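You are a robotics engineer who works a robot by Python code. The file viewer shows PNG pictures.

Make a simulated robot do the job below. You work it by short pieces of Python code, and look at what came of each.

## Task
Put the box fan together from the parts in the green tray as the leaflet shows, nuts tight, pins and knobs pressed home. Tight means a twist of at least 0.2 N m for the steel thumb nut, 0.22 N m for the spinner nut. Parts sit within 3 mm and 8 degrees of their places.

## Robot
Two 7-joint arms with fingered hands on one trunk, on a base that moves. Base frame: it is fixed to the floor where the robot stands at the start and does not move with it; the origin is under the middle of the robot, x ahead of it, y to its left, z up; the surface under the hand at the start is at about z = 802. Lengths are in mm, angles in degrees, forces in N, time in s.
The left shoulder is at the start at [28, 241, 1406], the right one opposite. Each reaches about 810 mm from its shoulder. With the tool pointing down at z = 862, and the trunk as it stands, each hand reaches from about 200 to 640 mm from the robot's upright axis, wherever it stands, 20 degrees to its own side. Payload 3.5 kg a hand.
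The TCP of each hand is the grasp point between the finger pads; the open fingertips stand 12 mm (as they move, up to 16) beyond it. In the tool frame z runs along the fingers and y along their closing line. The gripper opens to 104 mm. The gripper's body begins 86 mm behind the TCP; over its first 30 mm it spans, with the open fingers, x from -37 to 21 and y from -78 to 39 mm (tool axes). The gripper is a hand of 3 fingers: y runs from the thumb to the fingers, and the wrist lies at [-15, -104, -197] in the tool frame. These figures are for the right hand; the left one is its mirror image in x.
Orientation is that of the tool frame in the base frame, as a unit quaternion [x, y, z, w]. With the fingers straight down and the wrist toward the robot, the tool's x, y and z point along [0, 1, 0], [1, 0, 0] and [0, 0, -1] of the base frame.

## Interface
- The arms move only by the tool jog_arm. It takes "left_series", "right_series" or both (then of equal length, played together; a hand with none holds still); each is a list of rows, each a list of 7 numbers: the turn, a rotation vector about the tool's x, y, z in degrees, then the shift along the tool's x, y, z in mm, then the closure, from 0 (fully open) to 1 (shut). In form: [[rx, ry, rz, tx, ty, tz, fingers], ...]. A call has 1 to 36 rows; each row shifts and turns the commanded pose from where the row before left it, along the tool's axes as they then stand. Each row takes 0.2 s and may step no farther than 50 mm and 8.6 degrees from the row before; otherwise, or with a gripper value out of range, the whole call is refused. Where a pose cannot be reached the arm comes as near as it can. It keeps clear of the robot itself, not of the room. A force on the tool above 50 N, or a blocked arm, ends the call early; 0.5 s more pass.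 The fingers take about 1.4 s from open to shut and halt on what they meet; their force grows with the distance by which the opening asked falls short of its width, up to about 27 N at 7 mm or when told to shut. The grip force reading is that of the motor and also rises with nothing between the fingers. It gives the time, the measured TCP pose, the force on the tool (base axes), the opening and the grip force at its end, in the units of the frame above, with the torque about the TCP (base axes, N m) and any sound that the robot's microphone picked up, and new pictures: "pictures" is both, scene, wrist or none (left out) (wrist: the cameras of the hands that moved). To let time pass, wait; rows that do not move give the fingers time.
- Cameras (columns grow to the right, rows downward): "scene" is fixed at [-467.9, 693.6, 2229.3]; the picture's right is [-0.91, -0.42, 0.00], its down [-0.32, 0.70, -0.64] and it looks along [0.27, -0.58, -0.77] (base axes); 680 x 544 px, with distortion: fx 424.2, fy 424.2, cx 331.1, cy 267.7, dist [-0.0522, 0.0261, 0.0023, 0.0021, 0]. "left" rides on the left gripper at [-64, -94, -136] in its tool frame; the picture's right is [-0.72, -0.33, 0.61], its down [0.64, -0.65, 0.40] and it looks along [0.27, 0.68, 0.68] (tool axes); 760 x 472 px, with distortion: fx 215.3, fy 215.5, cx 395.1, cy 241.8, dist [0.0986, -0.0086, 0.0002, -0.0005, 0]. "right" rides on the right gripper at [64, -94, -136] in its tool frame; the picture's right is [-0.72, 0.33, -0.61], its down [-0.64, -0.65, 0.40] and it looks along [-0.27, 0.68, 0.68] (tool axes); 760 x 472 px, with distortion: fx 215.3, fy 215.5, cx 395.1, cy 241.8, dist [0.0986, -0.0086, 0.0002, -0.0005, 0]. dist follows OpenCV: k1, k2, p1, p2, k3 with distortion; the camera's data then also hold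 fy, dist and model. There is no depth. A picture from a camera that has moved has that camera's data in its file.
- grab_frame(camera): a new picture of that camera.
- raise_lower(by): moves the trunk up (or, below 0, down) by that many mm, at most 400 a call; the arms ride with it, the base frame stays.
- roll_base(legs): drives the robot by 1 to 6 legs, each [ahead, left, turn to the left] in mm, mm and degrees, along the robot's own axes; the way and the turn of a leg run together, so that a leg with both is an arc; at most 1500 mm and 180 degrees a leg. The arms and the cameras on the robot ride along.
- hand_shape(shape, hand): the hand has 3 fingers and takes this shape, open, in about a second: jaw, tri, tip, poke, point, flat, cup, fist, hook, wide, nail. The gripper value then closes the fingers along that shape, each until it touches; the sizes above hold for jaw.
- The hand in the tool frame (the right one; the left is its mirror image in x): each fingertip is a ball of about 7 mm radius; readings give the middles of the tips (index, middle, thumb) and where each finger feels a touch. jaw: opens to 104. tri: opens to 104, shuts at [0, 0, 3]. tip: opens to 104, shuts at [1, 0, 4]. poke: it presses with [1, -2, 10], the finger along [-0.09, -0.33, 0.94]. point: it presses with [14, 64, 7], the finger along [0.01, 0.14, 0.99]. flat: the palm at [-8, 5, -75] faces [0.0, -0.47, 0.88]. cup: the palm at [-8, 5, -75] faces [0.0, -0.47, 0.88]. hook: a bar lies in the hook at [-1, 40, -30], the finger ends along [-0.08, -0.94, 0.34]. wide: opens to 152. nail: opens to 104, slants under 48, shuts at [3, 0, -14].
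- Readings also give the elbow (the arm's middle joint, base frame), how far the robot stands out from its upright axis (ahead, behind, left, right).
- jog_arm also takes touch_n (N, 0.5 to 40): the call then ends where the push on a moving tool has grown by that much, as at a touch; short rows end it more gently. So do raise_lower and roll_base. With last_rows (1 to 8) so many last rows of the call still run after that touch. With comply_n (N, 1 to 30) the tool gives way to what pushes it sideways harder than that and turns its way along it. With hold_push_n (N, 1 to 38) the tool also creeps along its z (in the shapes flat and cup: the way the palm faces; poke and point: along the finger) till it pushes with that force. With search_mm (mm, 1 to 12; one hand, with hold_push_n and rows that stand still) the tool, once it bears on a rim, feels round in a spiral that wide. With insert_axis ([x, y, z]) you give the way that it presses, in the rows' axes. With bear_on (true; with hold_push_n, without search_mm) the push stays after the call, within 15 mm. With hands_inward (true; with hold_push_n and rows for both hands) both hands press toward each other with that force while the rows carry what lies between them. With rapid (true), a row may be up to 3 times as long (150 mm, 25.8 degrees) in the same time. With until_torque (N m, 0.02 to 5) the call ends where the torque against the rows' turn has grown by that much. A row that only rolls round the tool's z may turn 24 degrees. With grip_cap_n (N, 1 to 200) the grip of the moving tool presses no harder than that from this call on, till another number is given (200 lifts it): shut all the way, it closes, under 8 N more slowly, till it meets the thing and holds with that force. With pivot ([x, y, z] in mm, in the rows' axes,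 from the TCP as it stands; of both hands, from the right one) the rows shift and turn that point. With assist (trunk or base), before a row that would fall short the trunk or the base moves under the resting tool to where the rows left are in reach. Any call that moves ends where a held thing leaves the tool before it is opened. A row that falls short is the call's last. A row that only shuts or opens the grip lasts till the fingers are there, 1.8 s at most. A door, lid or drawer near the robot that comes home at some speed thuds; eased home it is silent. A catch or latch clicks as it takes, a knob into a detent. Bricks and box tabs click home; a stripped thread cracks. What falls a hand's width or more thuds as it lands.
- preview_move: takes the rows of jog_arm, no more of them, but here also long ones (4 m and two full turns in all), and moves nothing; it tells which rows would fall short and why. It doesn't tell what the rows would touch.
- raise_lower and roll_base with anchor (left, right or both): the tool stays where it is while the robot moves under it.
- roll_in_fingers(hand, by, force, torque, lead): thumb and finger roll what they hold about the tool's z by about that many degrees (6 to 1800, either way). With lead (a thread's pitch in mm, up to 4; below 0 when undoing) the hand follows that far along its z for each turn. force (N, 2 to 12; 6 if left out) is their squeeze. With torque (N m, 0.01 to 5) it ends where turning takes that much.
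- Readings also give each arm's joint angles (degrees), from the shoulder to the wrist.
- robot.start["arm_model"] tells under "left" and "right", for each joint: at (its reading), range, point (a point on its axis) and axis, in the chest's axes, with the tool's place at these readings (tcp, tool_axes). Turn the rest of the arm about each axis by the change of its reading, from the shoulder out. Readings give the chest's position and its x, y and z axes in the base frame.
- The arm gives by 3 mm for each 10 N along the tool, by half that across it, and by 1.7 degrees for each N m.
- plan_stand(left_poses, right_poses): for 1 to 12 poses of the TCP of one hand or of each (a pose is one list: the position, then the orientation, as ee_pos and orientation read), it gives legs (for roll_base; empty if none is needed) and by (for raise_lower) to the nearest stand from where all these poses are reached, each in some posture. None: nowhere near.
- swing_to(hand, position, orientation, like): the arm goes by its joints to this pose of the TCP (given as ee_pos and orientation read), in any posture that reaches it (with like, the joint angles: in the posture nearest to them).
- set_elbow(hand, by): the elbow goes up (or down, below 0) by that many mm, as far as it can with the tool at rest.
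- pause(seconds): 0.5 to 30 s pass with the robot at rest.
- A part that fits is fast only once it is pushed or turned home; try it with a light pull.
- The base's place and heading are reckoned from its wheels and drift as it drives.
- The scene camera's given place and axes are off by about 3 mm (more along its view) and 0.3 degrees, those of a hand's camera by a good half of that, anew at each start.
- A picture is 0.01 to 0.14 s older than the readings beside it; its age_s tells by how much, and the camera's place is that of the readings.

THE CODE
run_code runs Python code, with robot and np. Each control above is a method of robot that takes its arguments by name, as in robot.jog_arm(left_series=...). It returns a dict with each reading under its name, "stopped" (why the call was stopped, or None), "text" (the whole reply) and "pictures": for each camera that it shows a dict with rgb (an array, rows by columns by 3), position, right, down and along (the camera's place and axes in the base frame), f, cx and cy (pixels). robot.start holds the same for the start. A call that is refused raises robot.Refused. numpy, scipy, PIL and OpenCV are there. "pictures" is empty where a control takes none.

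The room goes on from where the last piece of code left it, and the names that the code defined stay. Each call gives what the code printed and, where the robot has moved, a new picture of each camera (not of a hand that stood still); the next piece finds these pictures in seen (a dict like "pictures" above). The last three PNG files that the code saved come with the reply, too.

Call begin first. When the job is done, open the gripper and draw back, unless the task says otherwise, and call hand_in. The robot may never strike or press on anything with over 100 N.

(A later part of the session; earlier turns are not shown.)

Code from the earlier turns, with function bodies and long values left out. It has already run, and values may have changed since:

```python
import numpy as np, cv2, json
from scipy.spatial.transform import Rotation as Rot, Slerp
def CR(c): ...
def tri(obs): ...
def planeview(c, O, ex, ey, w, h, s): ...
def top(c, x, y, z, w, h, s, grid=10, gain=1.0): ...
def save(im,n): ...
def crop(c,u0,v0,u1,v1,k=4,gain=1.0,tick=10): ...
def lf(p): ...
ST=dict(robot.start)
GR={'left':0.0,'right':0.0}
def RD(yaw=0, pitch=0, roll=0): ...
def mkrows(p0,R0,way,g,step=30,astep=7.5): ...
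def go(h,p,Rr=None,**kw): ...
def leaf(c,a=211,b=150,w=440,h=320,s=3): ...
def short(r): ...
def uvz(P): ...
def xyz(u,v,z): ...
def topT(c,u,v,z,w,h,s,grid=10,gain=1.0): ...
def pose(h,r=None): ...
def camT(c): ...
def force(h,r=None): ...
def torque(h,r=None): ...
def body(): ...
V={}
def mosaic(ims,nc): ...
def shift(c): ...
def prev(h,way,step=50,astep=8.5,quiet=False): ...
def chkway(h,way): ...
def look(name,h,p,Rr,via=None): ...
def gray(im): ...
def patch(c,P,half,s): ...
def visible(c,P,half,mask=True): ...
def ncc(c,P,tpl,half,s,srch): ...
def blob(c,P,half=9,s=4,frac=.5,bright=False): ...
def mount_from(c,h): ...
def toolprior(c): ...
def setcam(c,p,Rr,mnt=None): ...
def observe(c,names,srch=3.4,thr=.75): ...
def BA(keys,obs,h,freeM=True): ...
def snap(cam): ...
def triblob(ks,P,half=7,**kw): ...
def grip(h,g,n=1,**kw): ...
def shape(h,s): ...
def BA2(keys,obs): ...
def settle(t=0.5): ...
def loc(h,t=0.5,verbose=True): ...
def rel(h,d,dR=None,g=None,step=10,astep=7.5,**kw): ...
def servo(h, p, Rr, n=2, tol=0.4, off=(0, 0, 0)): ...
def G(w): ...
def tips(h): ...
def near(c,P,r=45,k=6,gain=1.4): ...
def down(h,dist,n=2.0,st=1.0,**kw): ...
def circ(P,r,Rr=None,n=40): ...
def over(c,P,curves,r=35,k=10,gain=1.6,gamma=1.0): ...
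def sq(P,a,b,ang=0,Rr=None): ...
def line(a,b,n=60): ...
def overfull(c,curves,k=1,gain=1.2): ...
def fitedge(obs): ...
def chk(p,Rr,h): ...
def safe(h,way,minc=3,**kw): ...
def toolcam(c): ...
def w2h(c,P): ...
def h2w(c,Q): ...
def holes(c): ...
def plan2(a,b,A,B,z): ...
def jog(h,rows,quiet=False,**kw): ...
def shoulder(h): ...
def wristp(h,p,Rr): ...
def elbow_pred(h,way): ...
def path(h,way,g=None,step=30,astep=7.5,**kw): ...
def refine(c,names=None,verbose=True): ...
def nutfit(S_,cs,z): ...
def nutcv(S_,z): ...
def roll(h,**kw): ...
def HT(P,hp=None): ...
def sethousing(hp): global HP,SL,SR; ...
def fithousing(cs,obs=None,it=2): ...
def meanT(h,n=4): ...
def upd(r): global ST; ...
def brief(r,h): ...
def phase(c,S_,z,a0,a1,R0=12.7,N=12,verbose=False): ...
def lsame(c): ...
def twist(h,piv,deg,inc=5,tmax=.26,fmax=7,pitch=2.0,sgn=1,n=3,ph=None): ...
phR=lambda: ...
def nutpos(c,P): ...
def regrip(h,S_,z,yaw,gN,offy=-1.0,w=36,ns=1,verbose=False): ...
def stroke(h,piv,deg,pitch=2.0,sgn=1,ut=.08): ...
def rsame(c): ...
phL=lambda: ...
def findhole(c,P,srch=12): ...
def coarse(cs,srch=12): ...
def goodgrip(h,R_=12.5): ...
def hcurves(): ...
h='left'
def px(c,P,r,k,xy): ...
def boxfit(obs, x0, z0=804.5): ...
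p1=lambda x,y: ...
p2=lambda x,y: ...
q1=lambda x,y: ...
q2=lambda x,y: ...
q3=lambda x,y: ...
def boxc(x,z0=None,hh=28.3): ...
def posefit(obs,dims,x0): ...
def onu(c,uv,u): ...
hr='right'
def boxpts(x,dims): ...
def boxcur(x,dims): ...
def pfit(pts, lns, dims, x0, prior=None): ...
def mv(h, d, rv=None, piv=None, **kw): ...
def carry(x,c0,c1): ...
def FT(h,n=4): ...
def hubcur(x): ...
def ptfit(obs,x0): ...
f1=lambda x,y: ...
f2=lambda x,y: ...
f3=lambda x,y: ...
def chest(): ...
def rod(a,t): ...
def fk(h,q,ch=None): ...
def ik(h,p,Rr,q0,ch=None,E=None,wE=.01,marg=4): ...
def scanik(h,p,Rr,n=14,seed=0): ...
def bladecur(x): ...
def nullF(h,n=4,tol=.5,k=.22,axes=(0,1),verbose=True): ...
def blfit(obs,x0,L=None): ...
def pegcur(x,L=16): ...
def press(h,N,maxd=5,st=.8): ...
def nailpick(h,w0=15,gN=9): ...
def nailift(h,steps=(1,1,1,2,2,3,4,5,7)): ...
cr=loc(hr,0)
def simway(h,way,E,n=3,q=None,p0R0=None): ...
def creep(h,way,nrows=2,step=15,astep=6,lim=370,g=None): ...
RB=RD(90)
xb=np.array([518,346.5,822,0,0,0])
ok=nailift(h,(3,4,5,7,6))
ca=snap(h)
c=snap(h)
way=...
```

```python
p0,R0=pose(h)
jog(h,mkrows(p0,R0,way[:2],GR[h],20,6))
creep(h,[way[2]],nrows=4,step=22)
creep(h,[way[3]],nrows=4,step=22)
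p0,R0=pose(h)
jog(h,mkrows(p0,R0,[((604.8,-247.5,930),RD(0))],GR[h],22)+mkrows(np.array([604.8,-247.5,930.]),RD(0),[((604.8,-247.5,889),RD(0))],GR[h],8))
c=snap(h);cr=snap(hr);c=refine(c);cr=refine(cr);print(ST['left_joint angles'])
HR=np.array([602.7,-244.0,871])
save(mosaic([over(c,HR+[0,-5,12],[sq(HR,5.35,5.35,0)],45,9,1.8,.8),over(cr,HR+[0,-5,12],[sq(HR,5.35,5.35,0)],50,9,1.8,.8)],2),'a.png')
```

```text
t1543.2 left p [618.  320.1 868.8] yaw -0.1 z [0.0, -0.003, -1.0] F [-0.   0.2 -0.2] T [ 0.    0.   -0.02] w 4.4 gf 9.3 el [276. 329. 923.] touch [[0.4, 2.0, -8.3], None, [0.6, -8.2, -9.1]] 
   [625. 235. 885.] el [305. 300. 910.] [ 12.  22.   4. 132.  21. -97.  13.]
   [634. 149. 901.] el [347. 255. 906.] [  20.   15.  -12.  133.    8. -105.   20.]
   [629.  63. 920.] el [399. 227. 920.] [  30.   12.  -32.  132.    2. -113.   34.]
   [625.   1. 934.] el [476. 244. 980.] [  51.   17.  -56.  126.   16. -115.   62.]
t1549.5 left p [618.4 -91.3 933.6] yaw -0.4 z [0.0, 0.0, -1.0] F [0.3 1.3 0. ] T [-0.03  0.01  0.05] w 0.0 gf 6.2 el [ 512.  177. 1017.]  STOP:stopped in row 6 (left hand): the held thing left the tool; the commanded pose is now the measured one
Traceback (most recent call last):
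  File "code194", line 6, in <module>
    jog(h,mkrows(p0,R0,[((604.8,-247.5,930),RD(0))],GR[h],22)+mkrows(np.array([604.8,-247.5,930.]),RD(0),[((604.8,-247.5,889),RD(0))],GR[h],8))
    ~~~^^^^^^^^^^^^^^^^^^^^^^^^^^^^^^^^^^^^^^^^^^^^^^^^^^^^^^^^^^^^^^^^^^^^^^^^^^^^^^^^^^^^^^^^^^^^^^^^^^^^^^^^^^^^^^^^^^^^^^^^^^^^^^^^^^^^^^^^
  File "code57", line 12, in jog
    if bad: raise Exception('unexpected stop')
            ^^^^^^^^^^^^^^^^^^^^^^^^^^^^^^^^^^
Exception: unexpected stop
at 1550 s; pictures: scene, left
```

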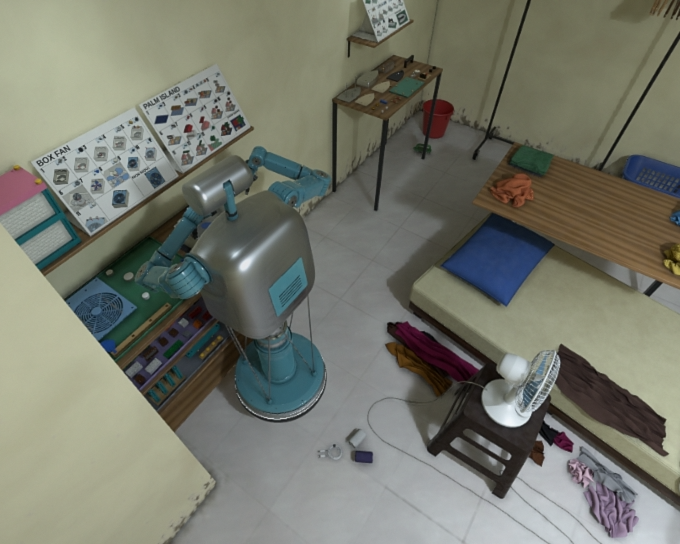

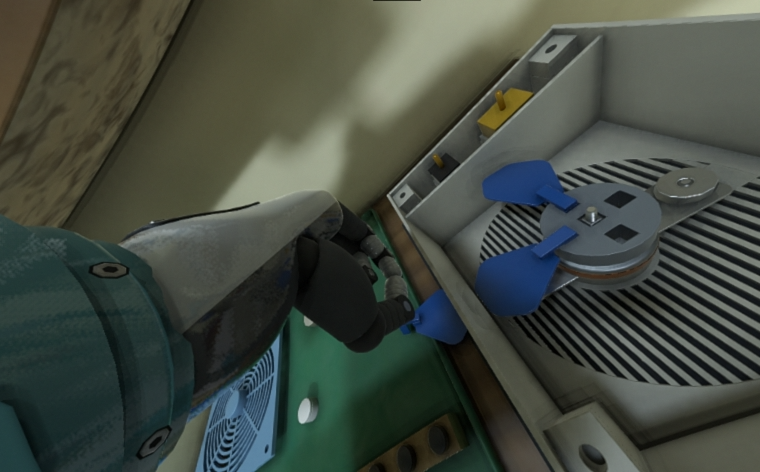

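```python
print(ST['text'][-700:])
grip(h,G(30),2,quiet=True)
safe(h,[((660,30,925),RD(-5))])
look('d1','left',(680,30,890),RD(-10))
look('d2','left',(690,-10,890),RD(-55))
D0=np.array([625,-45,815.])
save(mosaic([near(V[k],D0,90,5,1.7) for k in ('d1','d2')],2),'a.png')
```

```text
1, 0.02, 0.04]
right_grip_width: 31.1
right_grip_force: 0.1
right_shape: tri
right_fingertips: [[9.2, 23.6, 4.0], [-10.1, 22.9, 3.8], [-0.5, -24.3, 3.0]]
right_joint angles: [10.4, 63.7, 7.6, 121.5, 70.4, -74.5, 1.9]
right_elbow: [186.7, -615.3, 1054.4]
left joints allow a turn about the tool's z of: [240.0, -90.0]
trunk travel left (down, up): [-282.0, 472.0]
robot x, y, heading: [175.3, -91.2, -10.5]
stands out: [501.0, 240.0, 308.0, 587.0]
chest position: [226.4, -100.7, 1187.6]
chest axes: [[0.9733, -0.1797, -0.1429], [0.1815, 0.9834, -0.0008], [0.1407, -0.0251, 0.9897]]
stops so far: 1
stopped in row 6 (left hand): the held thing left the tool; the commanded pose is now the measured one
t1552.2 left p [660.3  30.2 926.3] yaw -4.6 z [-0.004, 0.001, -1.0] F [-0.5  0.  -0.1] T [ 0.03 -0.01 -0.01] w 30.4 gf 0.1 el [ 496.  316. 1050.]  
t1553.0 left p [679.4  30.  888.6] yaw -10.1 z [0.006, 0.006, -1.0] F [-0.5 -0.3 -0.9] T [-0.03 -0.02  0.03] w 30.4 gf 0.0 el [ 482.  325. 1037.]  
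t1555.4 left p [690.5  -8.3 889.3] yaw -55.5 z [0.003, -0.003, -1.0] F [ 0.7  0.4 -0.6] T [ 0.03  0.02 -0.02] w 30.4 gf 0.0 el [ 499.  324. 1067.]
at 1556 s; pictures: scene, left, a.png
```

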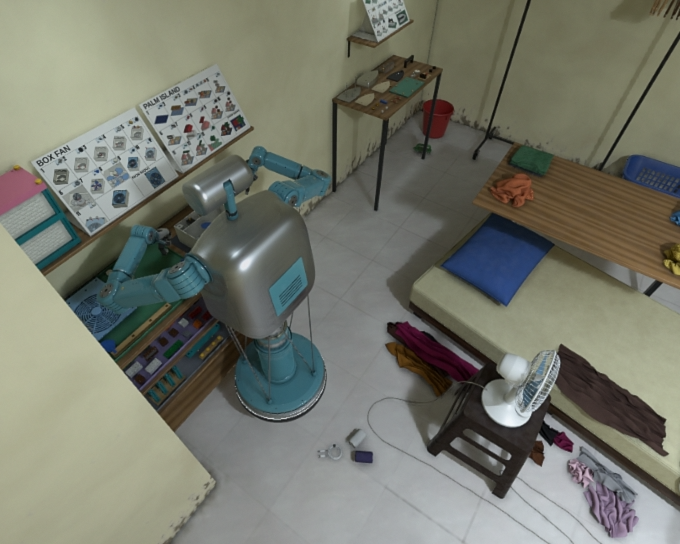

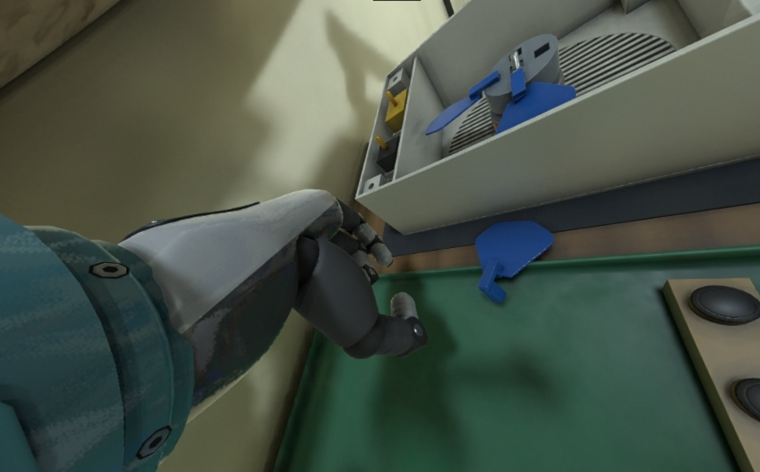

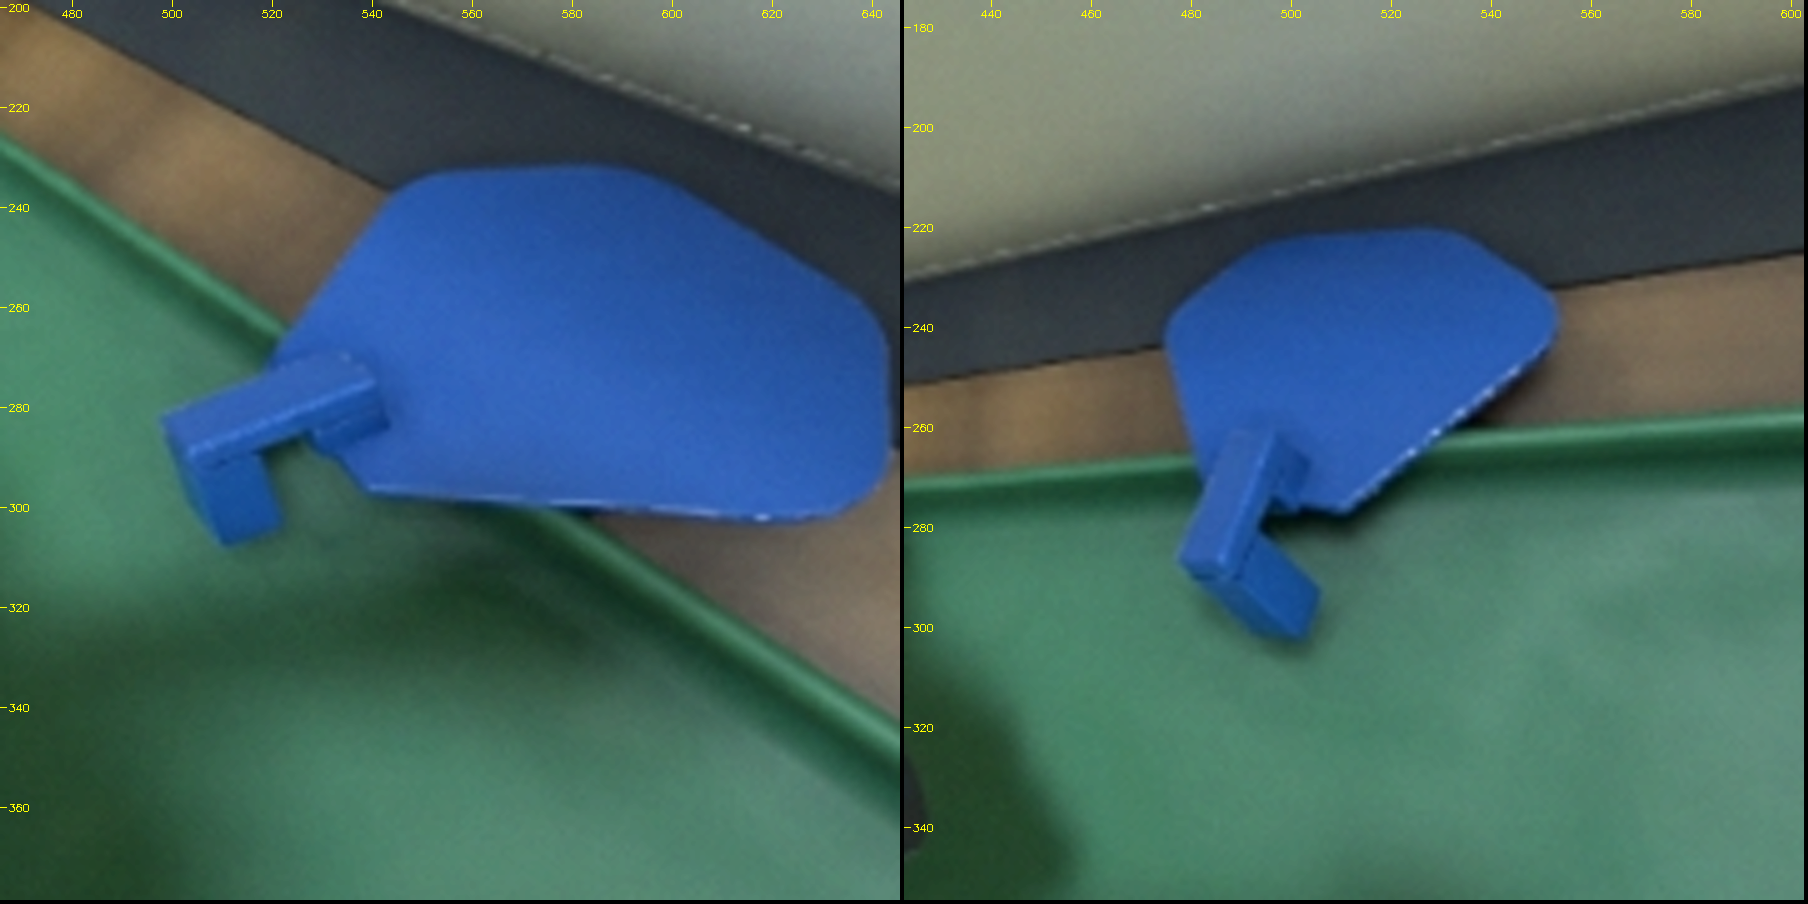

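```python
d1,d2=refine(V['d1']),refine(V['d2'])
g1=lambda x,y:(480+(x-72)/5,200+(y-7)/5);g2=lambda x,y:(440+(x-991)/5,180+(y-27)/5)
ob=[(d1,'til',g1(163,415)),(d1,'tir',g1(188,455)),(d1,'tol',g1(345,350)),(d1,'tor',g1(374,377)),(d1,'pir',g1(222,547)),(d1,'por',g1(283,528)),
(d2,'til',g2(1178,560)),(d2,'tir',g2(1220,570)),(d2,'tol',g2(1240,428)),(d2,'tor',g2(1277,430)),(d2,'pir',g2(1303,641)),(d2,'por',g2(1322,597)),(d2,'pil',g2(1260,633))]
bt,rv,xb=blfit(ob,[640,-20,830,0,0,-105],L=16)
Rb=Rot.from_rotvec(np.radians(xb[3:]));print('axes',np.round(Rb.as_matrix().T,3))
save(mosaic([over(d1,D0,bladecur(xb)+pegcur(xb),90,5,1.7),over(d2,D0,bladecur(xb)+pegcur(xb),90,5,1.7)],2),'a.png')
cr=loc(hr,0);save(overfull(cr,hcurves(),2),'b.png')
```

```text
refine n=2 med 0.22 corr [ 0.53  0.31  0.14 -0.03  0.08 -0.06] tool [679.    30.75 889.42]
  refine n=4 med 0.22 corr [ 0.17  0.79  0.04  0.06  0.07 -0.01] tool [690.44  -7.74 889.83]
peg top [644.59 -22.24 827.99] bottom [638.59 -16.46 814.33] rot rel [21.8  22.57  0.17] L 16.0 rms 0.72
axes [[-0.31 -0.92 -0.25]
 [ 0.88 -0.17 -0.46]
 [ 0.38 -0.36  0.85]]
  refine n=7 med 0.20 corr [ 0.4  -0.21  0.38  0.05  0.11 -0.05] tool [ 629.83 -419.25  950.84]
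at 1556 s; pictures: a.png, b.png
```

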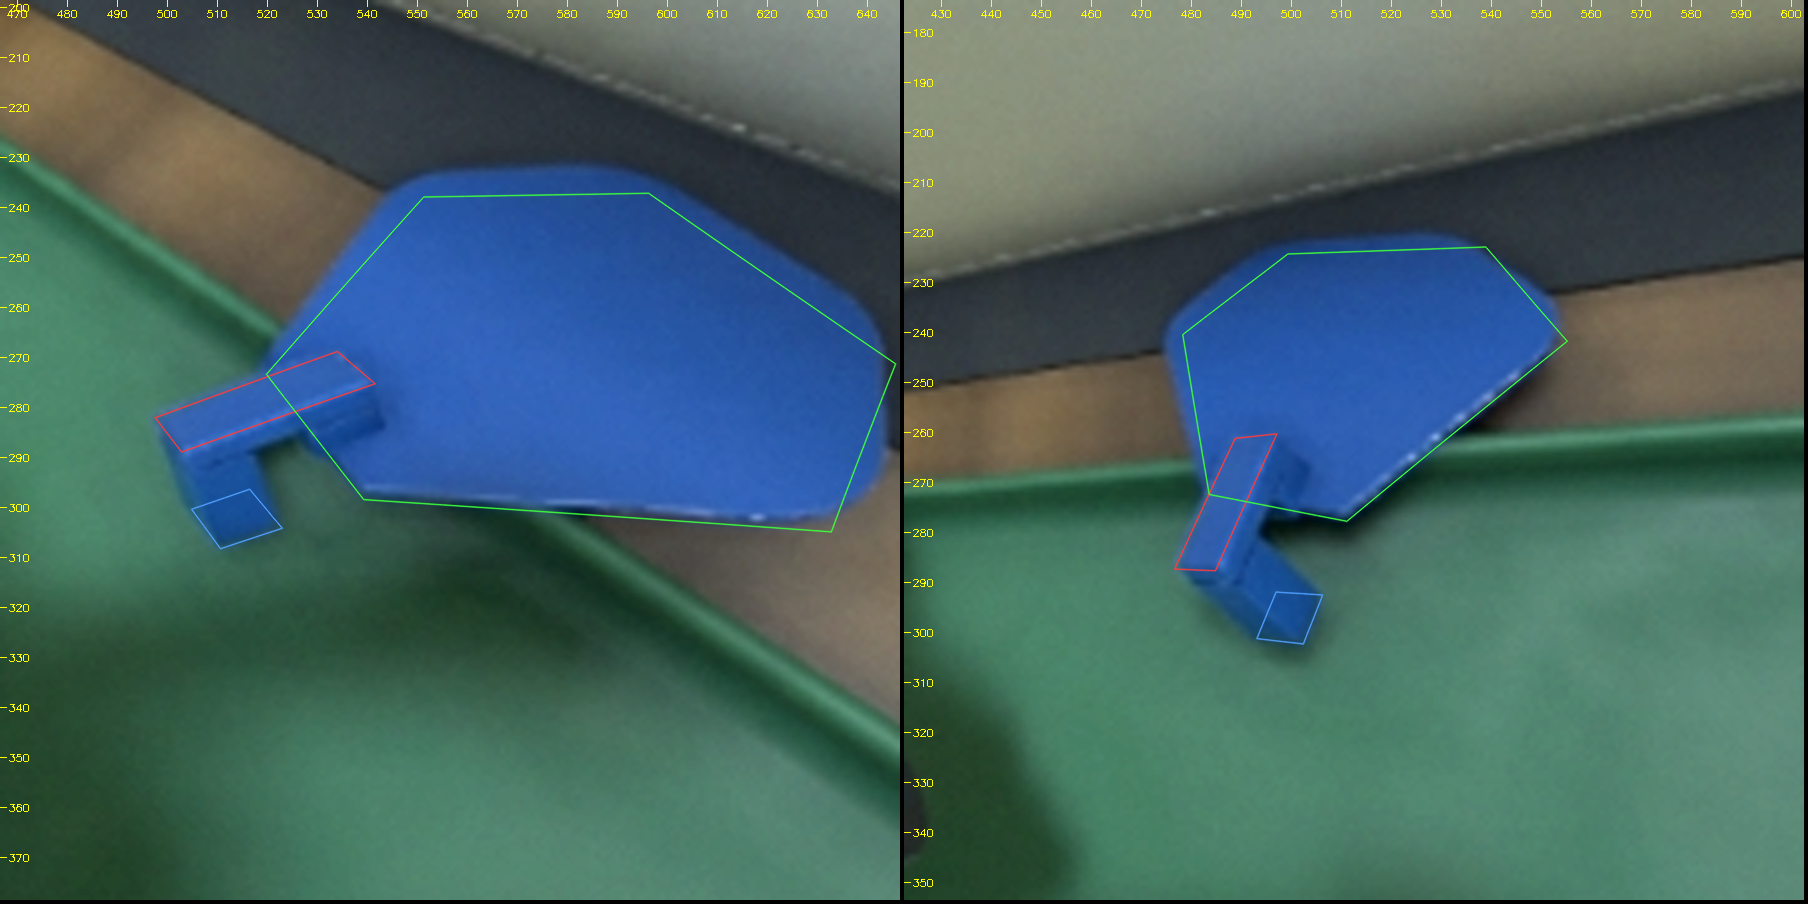

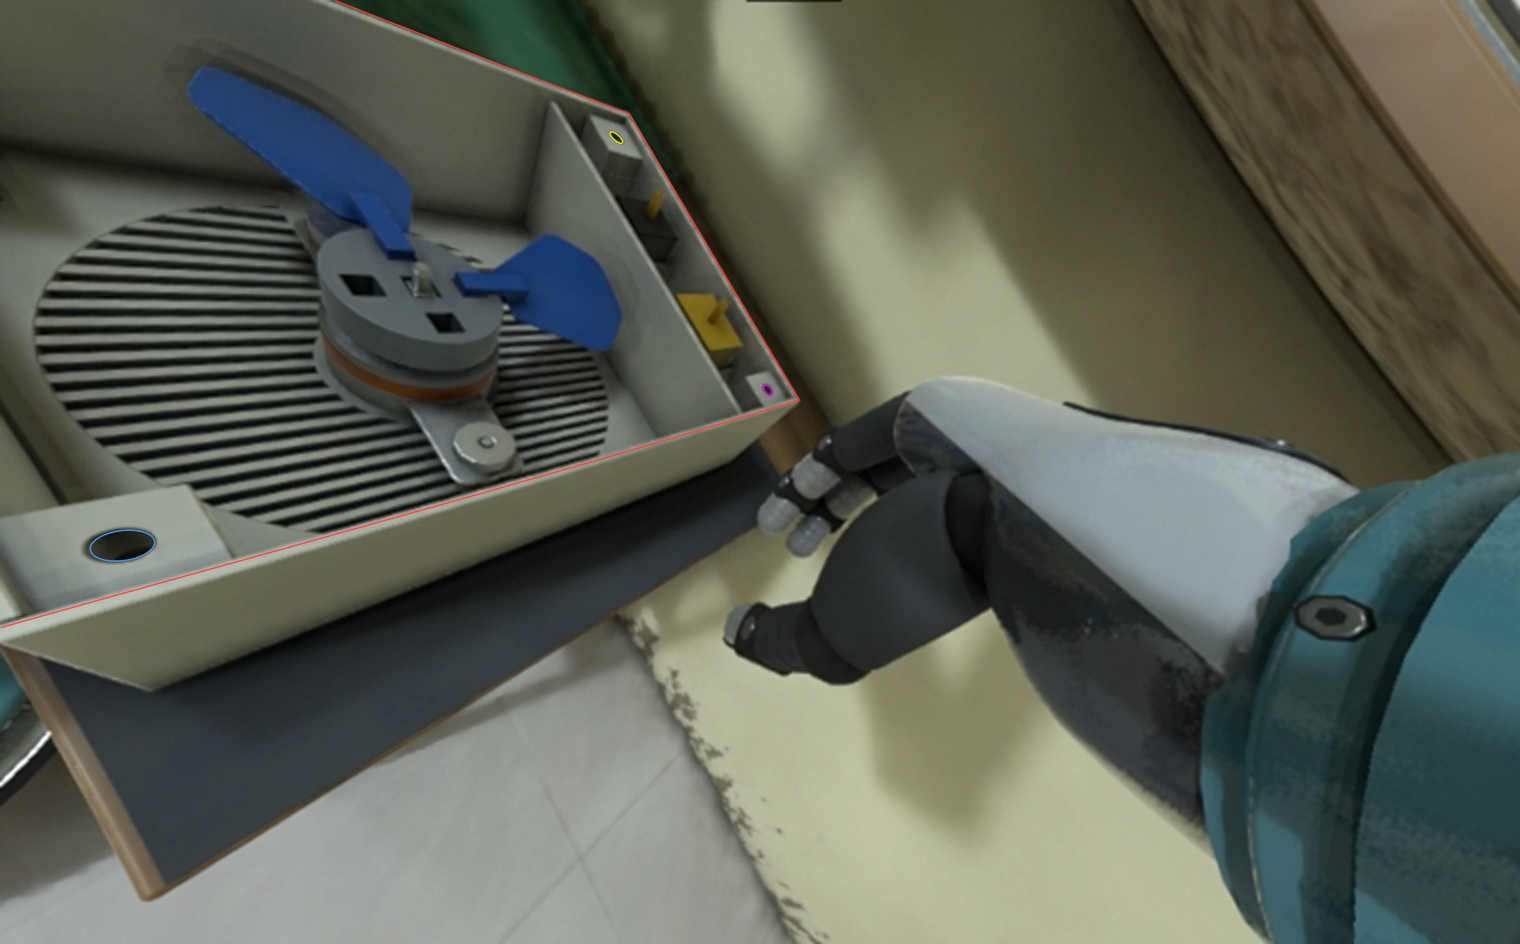

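```python
Rb=Rot.from_rotvec(np.radians(xb[3:]));bx=Rb.apply([1,0,0]);Rb=Rot.from_rotvec(np.radians(3)*bx)*Rb
bx,by,bz=Rb.as_matrix().T
def toolfor(Rb,phi):
    bx,by,bz=Rb.as_matrix().T;up=np.cos(np.radians(phi))*bz-np.sin(np.radians(phi))*bx
    return Rot.from_matrix(np.array([np.cross(by,-up),by,-up]).T)
RG=toolfor(Rb,15);print(np.round(RG.as_matrix().T,2))
Gp=xb[:3]+Rb.apply([1,0,.5])
shape(h,'tip');grip(h,G(12),2,grip_cap_n=6);tips(h);grip(h,G(24),2);tips(h)
pG=Gp-RG.apply([-1,-.5,3.5]);zt=RG.apply([0,0,1])
way=[(pG-60*zt,RG),(pG-18*zt,RG)]
print(prev(h,way+[(pG,RG)]),chkway(h,way))
safe(h,way[:1],step=15);safe(h,way[1:],step=5,touch_n=2)
c=loc(h)
xb=np.r_[xb[:3],np.degrees(Rb.as_rotvec())]
save(over(c,Gp,bladecur(xb)+pegcur(xb),55,9,1.8),'a.png')
```

```text
[[ 0.21  0.98  0.02]
 [ 0.89 -0.19 -0.41]
 [-0.4   0.1  -0.91]]
t1559.4 left p [690.4  -8.5 889.4] yaw -55.3 z [0.003, -0.003, -1.0] F [0.1 0.2 0.1] T [ 0.04 -0.02  0.02] w 11.0 gf 0.0 el [ 499.  324. 1067.]  
  tips [[-1.7, 13.5, 3.5], [8.9, -3.4, -46.6], [-0.6, -14.3, 2.8]]
t1560.6 left p [690.4  -8.5 889.4] yaw -55.3 z [0.003, -0.003, -1.0] F [-0.  -0.   0.2] T [ 0.01 -0.04  0.  ] w 20.9 gf 0.1 el [ 499.  324. 1067.]  
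  tips [[0.5, 18.1, 4.2], [8.7, -4.8, -47.1], [-0.2, -20.3, 2.7]]
True 8.992790589052731
t1562.4 left p [671.  -30.8 888.1] yaw -11.5 z [-0.408, 0.101, -0.908] F [0.4 0.1 0.5] T [0.01 0.01 0.  ] w 20.9 gf 0.0 el [ 540.  235. 1076.]  
t1564.7 left p [652.3 -23.6 845.8] yaw -12.1 z [-0.394, 0.106, -0.913] F [-0.4  0.1  0.3] T [-0.01  0.01  0.  ] w 20.9 gf 0.0 el [ 525.  244. 1055.]  
  refine n=3 med 0.12 corr [ 0.29  1.32  0.36 -0.    0.08 -0.05] tool [653.26 -22.56 846.42]
at 1565 s; pictures: scene, left, a.png
```

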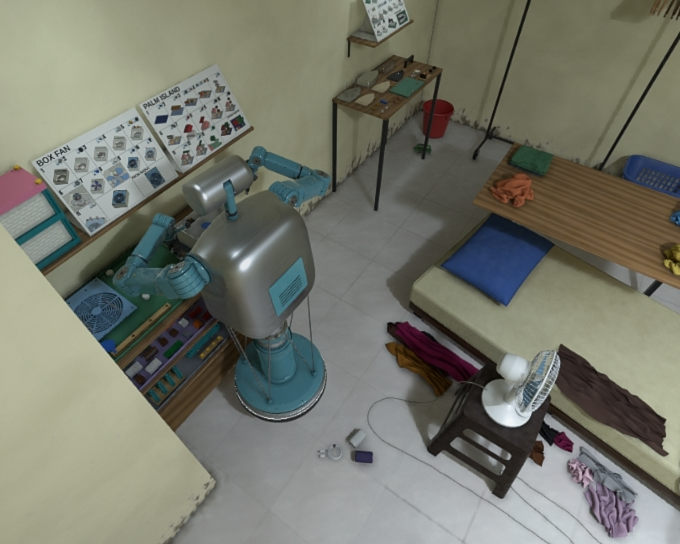

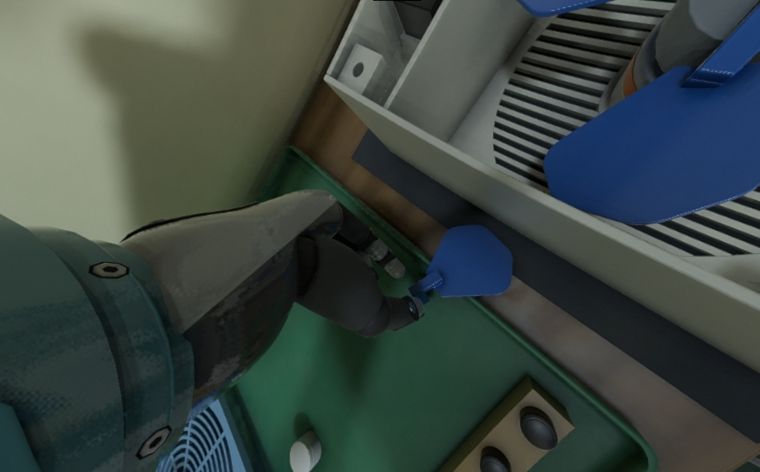

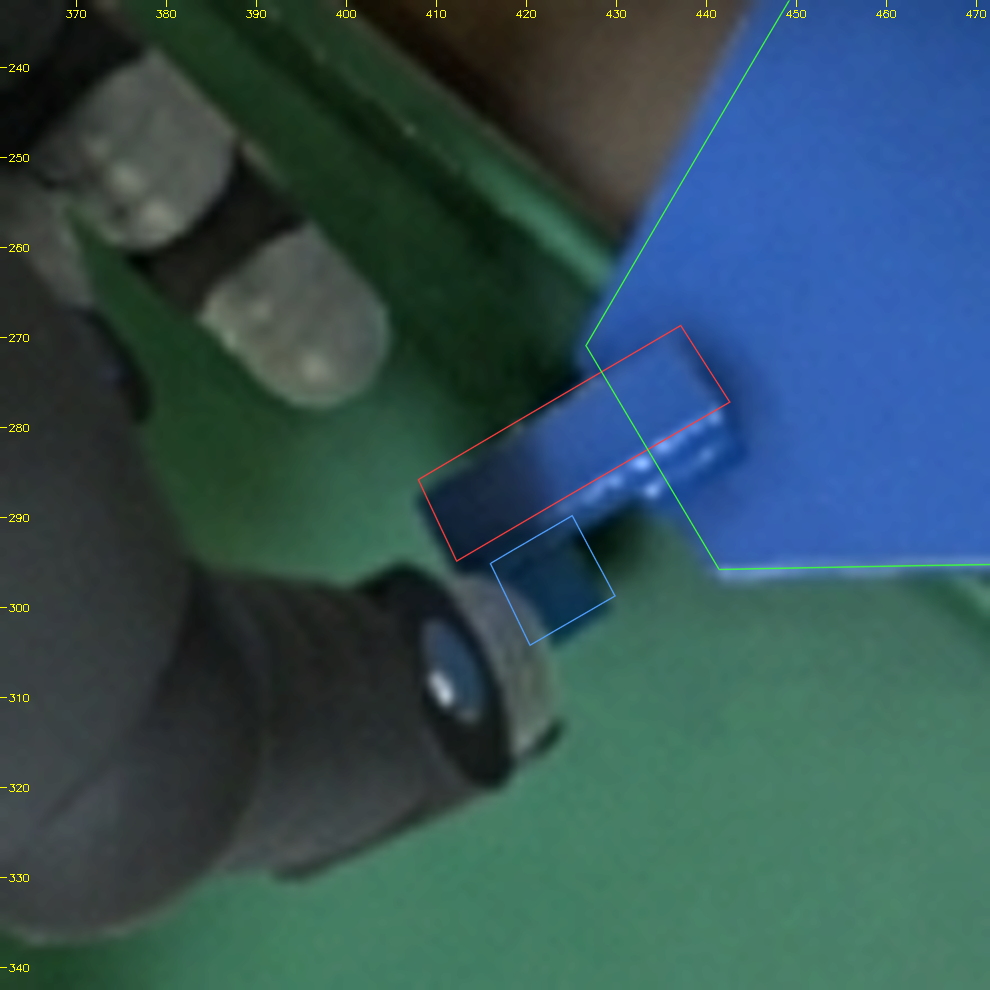

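```python
d=pG-c['tool'][0]-0.6*by
rel(h,d,step=2,touch_n=1.5)
grip(h,1.0,4,grip_cap_n=6);tips(h)
grip(h,1.0,2,grip_cap_n=14);tips(h)
ca=snap(h)
rel(h,[0,0,12],step=3)
cb=snap(h)
save(mosaic([crop(ca,360,190,510,330,6,1.7),crop(cb,360,190,510,330,6,1.7)],2),'a.png')
```

```text
t1567.5 left p [646.3 -23.9 831.4] yaw -12.2 z [-0.395, 0.105, -0.913] F [ 0.6 -0.3 -0.5] T [ 0.03  0.06 -0.03] w 20.9 gf 0.0 el [ 524.  246. 1046.]  
t1569.5 left p [646.3 -23.8 831.3] yaw -12.2 z [-0.395, 0.105, -0.913] F [0.1 0.  0.1] T [-0.03 -0.02 -0.05] w 4.8 gf 6.0 el [ 524.  246. 1046.] touch [[-1.3, 3.7, 4.0], None, [-0.7, -6.6, 2.8]] 
  tips [[-1.3, 7.7, 4.1], [8.8, -3.1, -56.6], [-0.3, -11.8, 3.4]]
t1570.0 left p [646.3 -23.8 831.3] yaw -12.2 z [-0.395, 0.105, -0.913] F [ 0.2 -0.2 -0.1] T [-0.01 -0.01  0.01] w 3.9 gf 14.0 el [ 524.  246. 1046.] touch [[-0.4, 4.5, 4.2], None, [-0.2, -5.8, 3.1]] 
  tips [[-1.3, 7.7, 4.1], [9.1, -3.5, -58.0], [0.3, -10.5, 3.0]]
t1571.2 left p [646.8 -23.  843.9] yaw -12.2 z [-0.395, 0.105, -0.913] F [0.7 0.6 0.9] T [ 0.02 -0.04 -0.02] w 3.8 gf 14.3 el [ 523.  247. 1049.] touch [[-1.8, 3.5, 3.6], None, [-0.1, -5.6, 3.3]]
at 1571 s; pictures: scene, left, a.png
```

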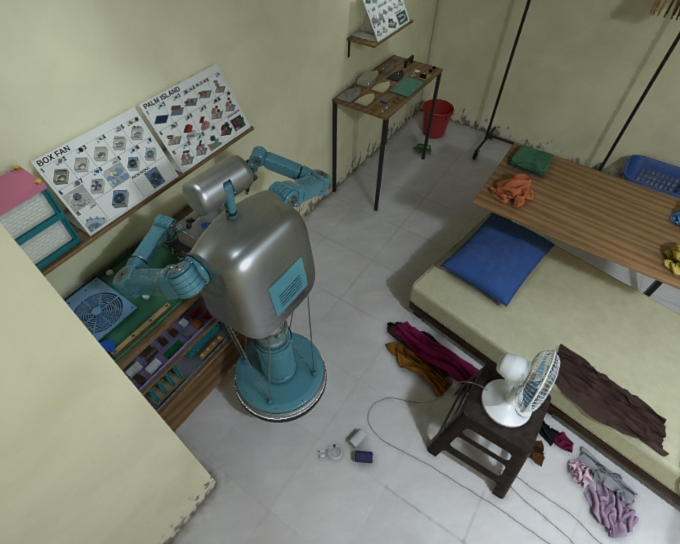

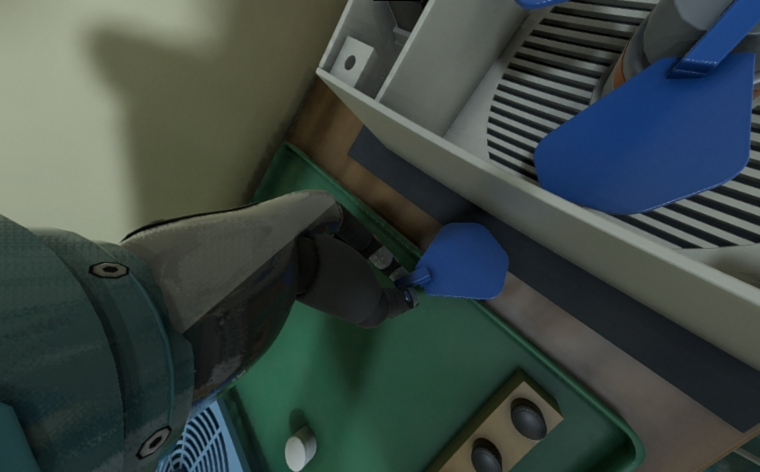

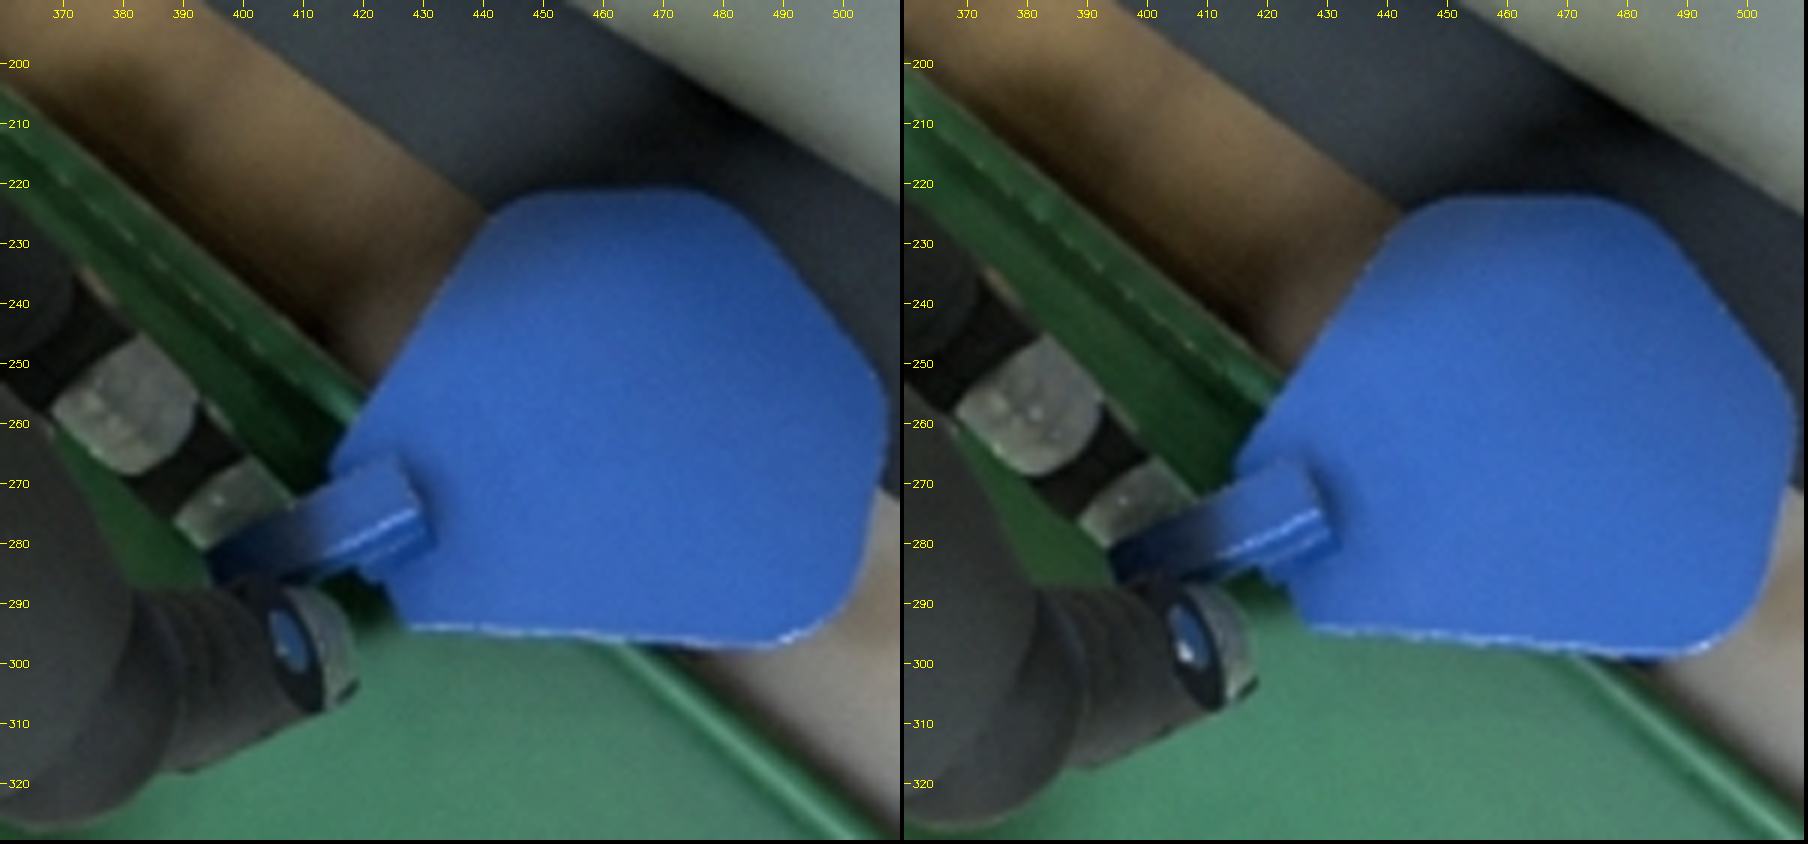

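```python
RP=toolfor(Rot.from_euler('z',-90,degrees=True),15)
safe(h,[((650,10,850),RG),((660,60,843),RP)],step=10,astep=5)
ims=[crop(snap(h),360,190,530,330,5,1.7)]
for k in range(2):
    rel(h,[0,60,0],step=20,quiet=True);rel(h,[0,-60,10],step=20,quiet=True);rel(h,[0,0,-10],step=10,quiet=True)
    ims.append(crop(snap(h),360,190,530,330,5,1.7))
settle(4);ims.append(crop(snap(h),360,190,530,330,5,1.7));brief(ST,h)
save(mosaic(ims,2),'a.png')
```

```text
t1577.1 left p [659.4  60.2 843.1] yaw 0.2 z [0.004, -0.256, -0.967] F [-0.8 -0.6 -0.2] T [-0.    0.01 -0.02] w 3.5 gf 13.6 el [412. 365. 995.] touch [[-1.2, 4.3, 4.1], None, [-1.5, -6.3, 2.7]] 
t1586.6 left p [660.7  60.  841.9] yaw -0.0 z [0.004, -0.256, -0.967] F [-0.   0.1 -0.1] T [ 0.03  0.03 -0.01] w 3.2 gf 13.5 el [411. 364. 996.] touch [[-2.1, 4.0, 4.4], None, [-2.2, -6.1, 3.1]]
at 1587 s; pictures: scene, left, a.png
```

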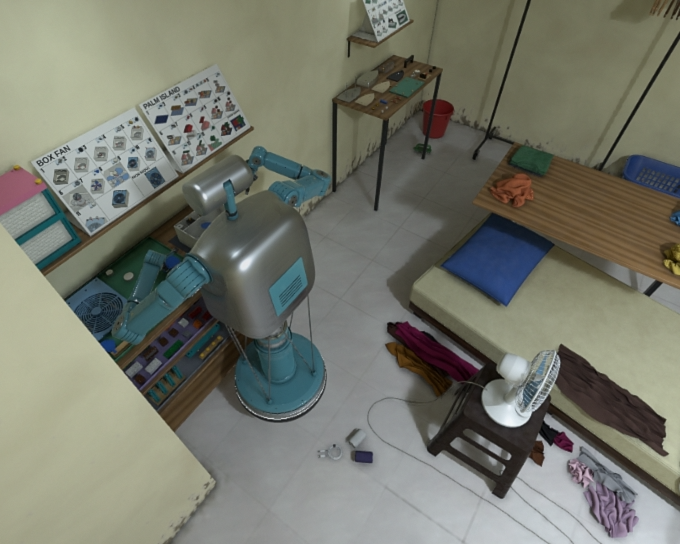

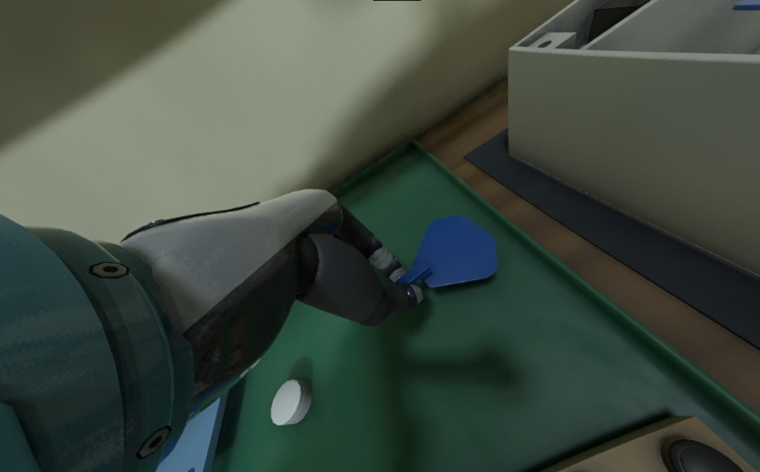

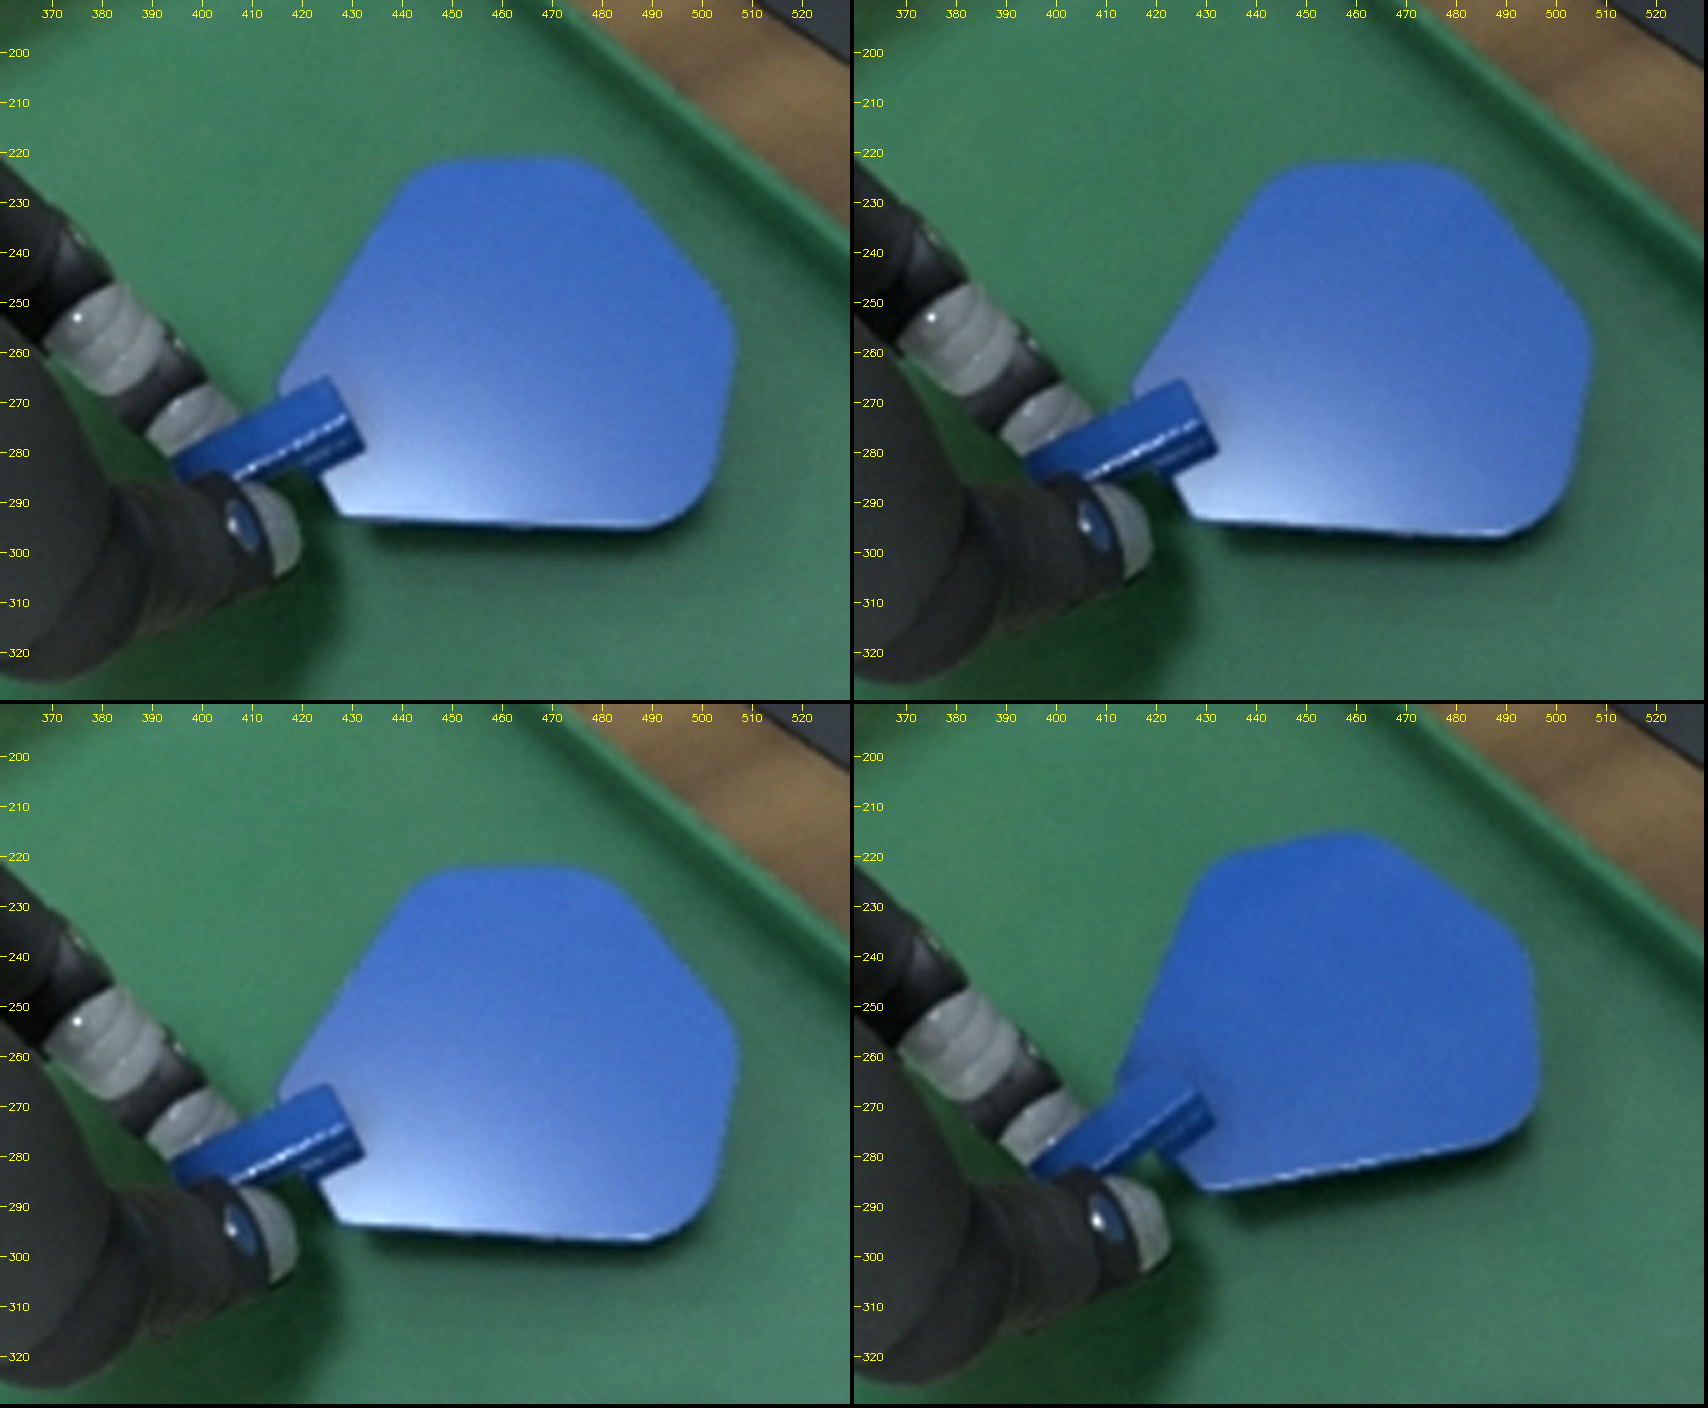

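```python
tips(h)
grip(h,1.0,2,grip_cap_n=8);tips(h)
ims=[crop(snap(h),360,190,530,330,5,1.7)]
for k in range(3):
    settle(4);ims.append(crop(snap(h),360,190,530,330,5,1.7));brief(ST,h);tips(h)
save(mosaic(ims,2),'a.png')
```

```text
tips [[-0.7, 6.9, 3.9], [9.0, -2.3, -59.1], [-4.0, -10.7, 2.2]]
t1587.5 left p [660.8  60.  841.9] yaw -0.0 z [0.004, -0.256, -0.967] F [-0.  -0.1 -0.3] T [0.01 0.03 0.  ] w 3.1 gf 8.7 el [411. 364. 996.] touch [[-1.0, 4.1, 4.5], None, [-1.1, -6.0, 3.5]] 
  tips [[-0.7, 7.9, 4.2], [9.0, -2.3, -59.1], [-1.4, -12.9, 2.9]]
t1591.5 left p [660.7  60.  841.9] yaw -0.0 z [0.004, -0.256, -0.967] F [-0.1  0.1 -0.2] T [ 0.    0.   -0.02] w 4.4 gf 8.1 el [411. 364. 996.] touch [[-1.2, 2.4, 4.1], None, [0.6, -5.9, 3.4]] 
  tips [[-0.7, 7.9, 4.2], [9.0, -2.3, -59.1], [-0.2, -12.0, 3.3]]
t1595.5 left p [660.7  60.  841.9] yaw -0.0 z [0.004, -0.256, -0.967] F [-0.1  0.1 -0.1] T [0.01 0.03 0.01] w 4.1 gf 8.1 el [411. 364. 996.] touch [[-0.9, 2.7, 4.5], None, [0.2, -7.0, 3.0]] 
  tips [[-0.7, 7.9, 4.2], [9.0, -2.3, -59.1], [-0.2, -12.0, 3.3]]
t1599.5 left p [660.8  60.  841.9] yaw -0.0 z [0.004, -0.256, -0.967] F [-0.1 -0.  -0.1] T [ 0.03 -0.02 -0.01] w 2.9 gf 7.8 el [411. 364. 996.] touch [[-0.8, 4.3, 3.5], None, [-0.7, -5.9, 3.3]] 
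  tips [[-0.7, 7.9, 4.2], [9.0, -2.3, -59.1], [-1.0, -11.4, 3.8]]
at 1599 s; pictures: scene, a.png
```

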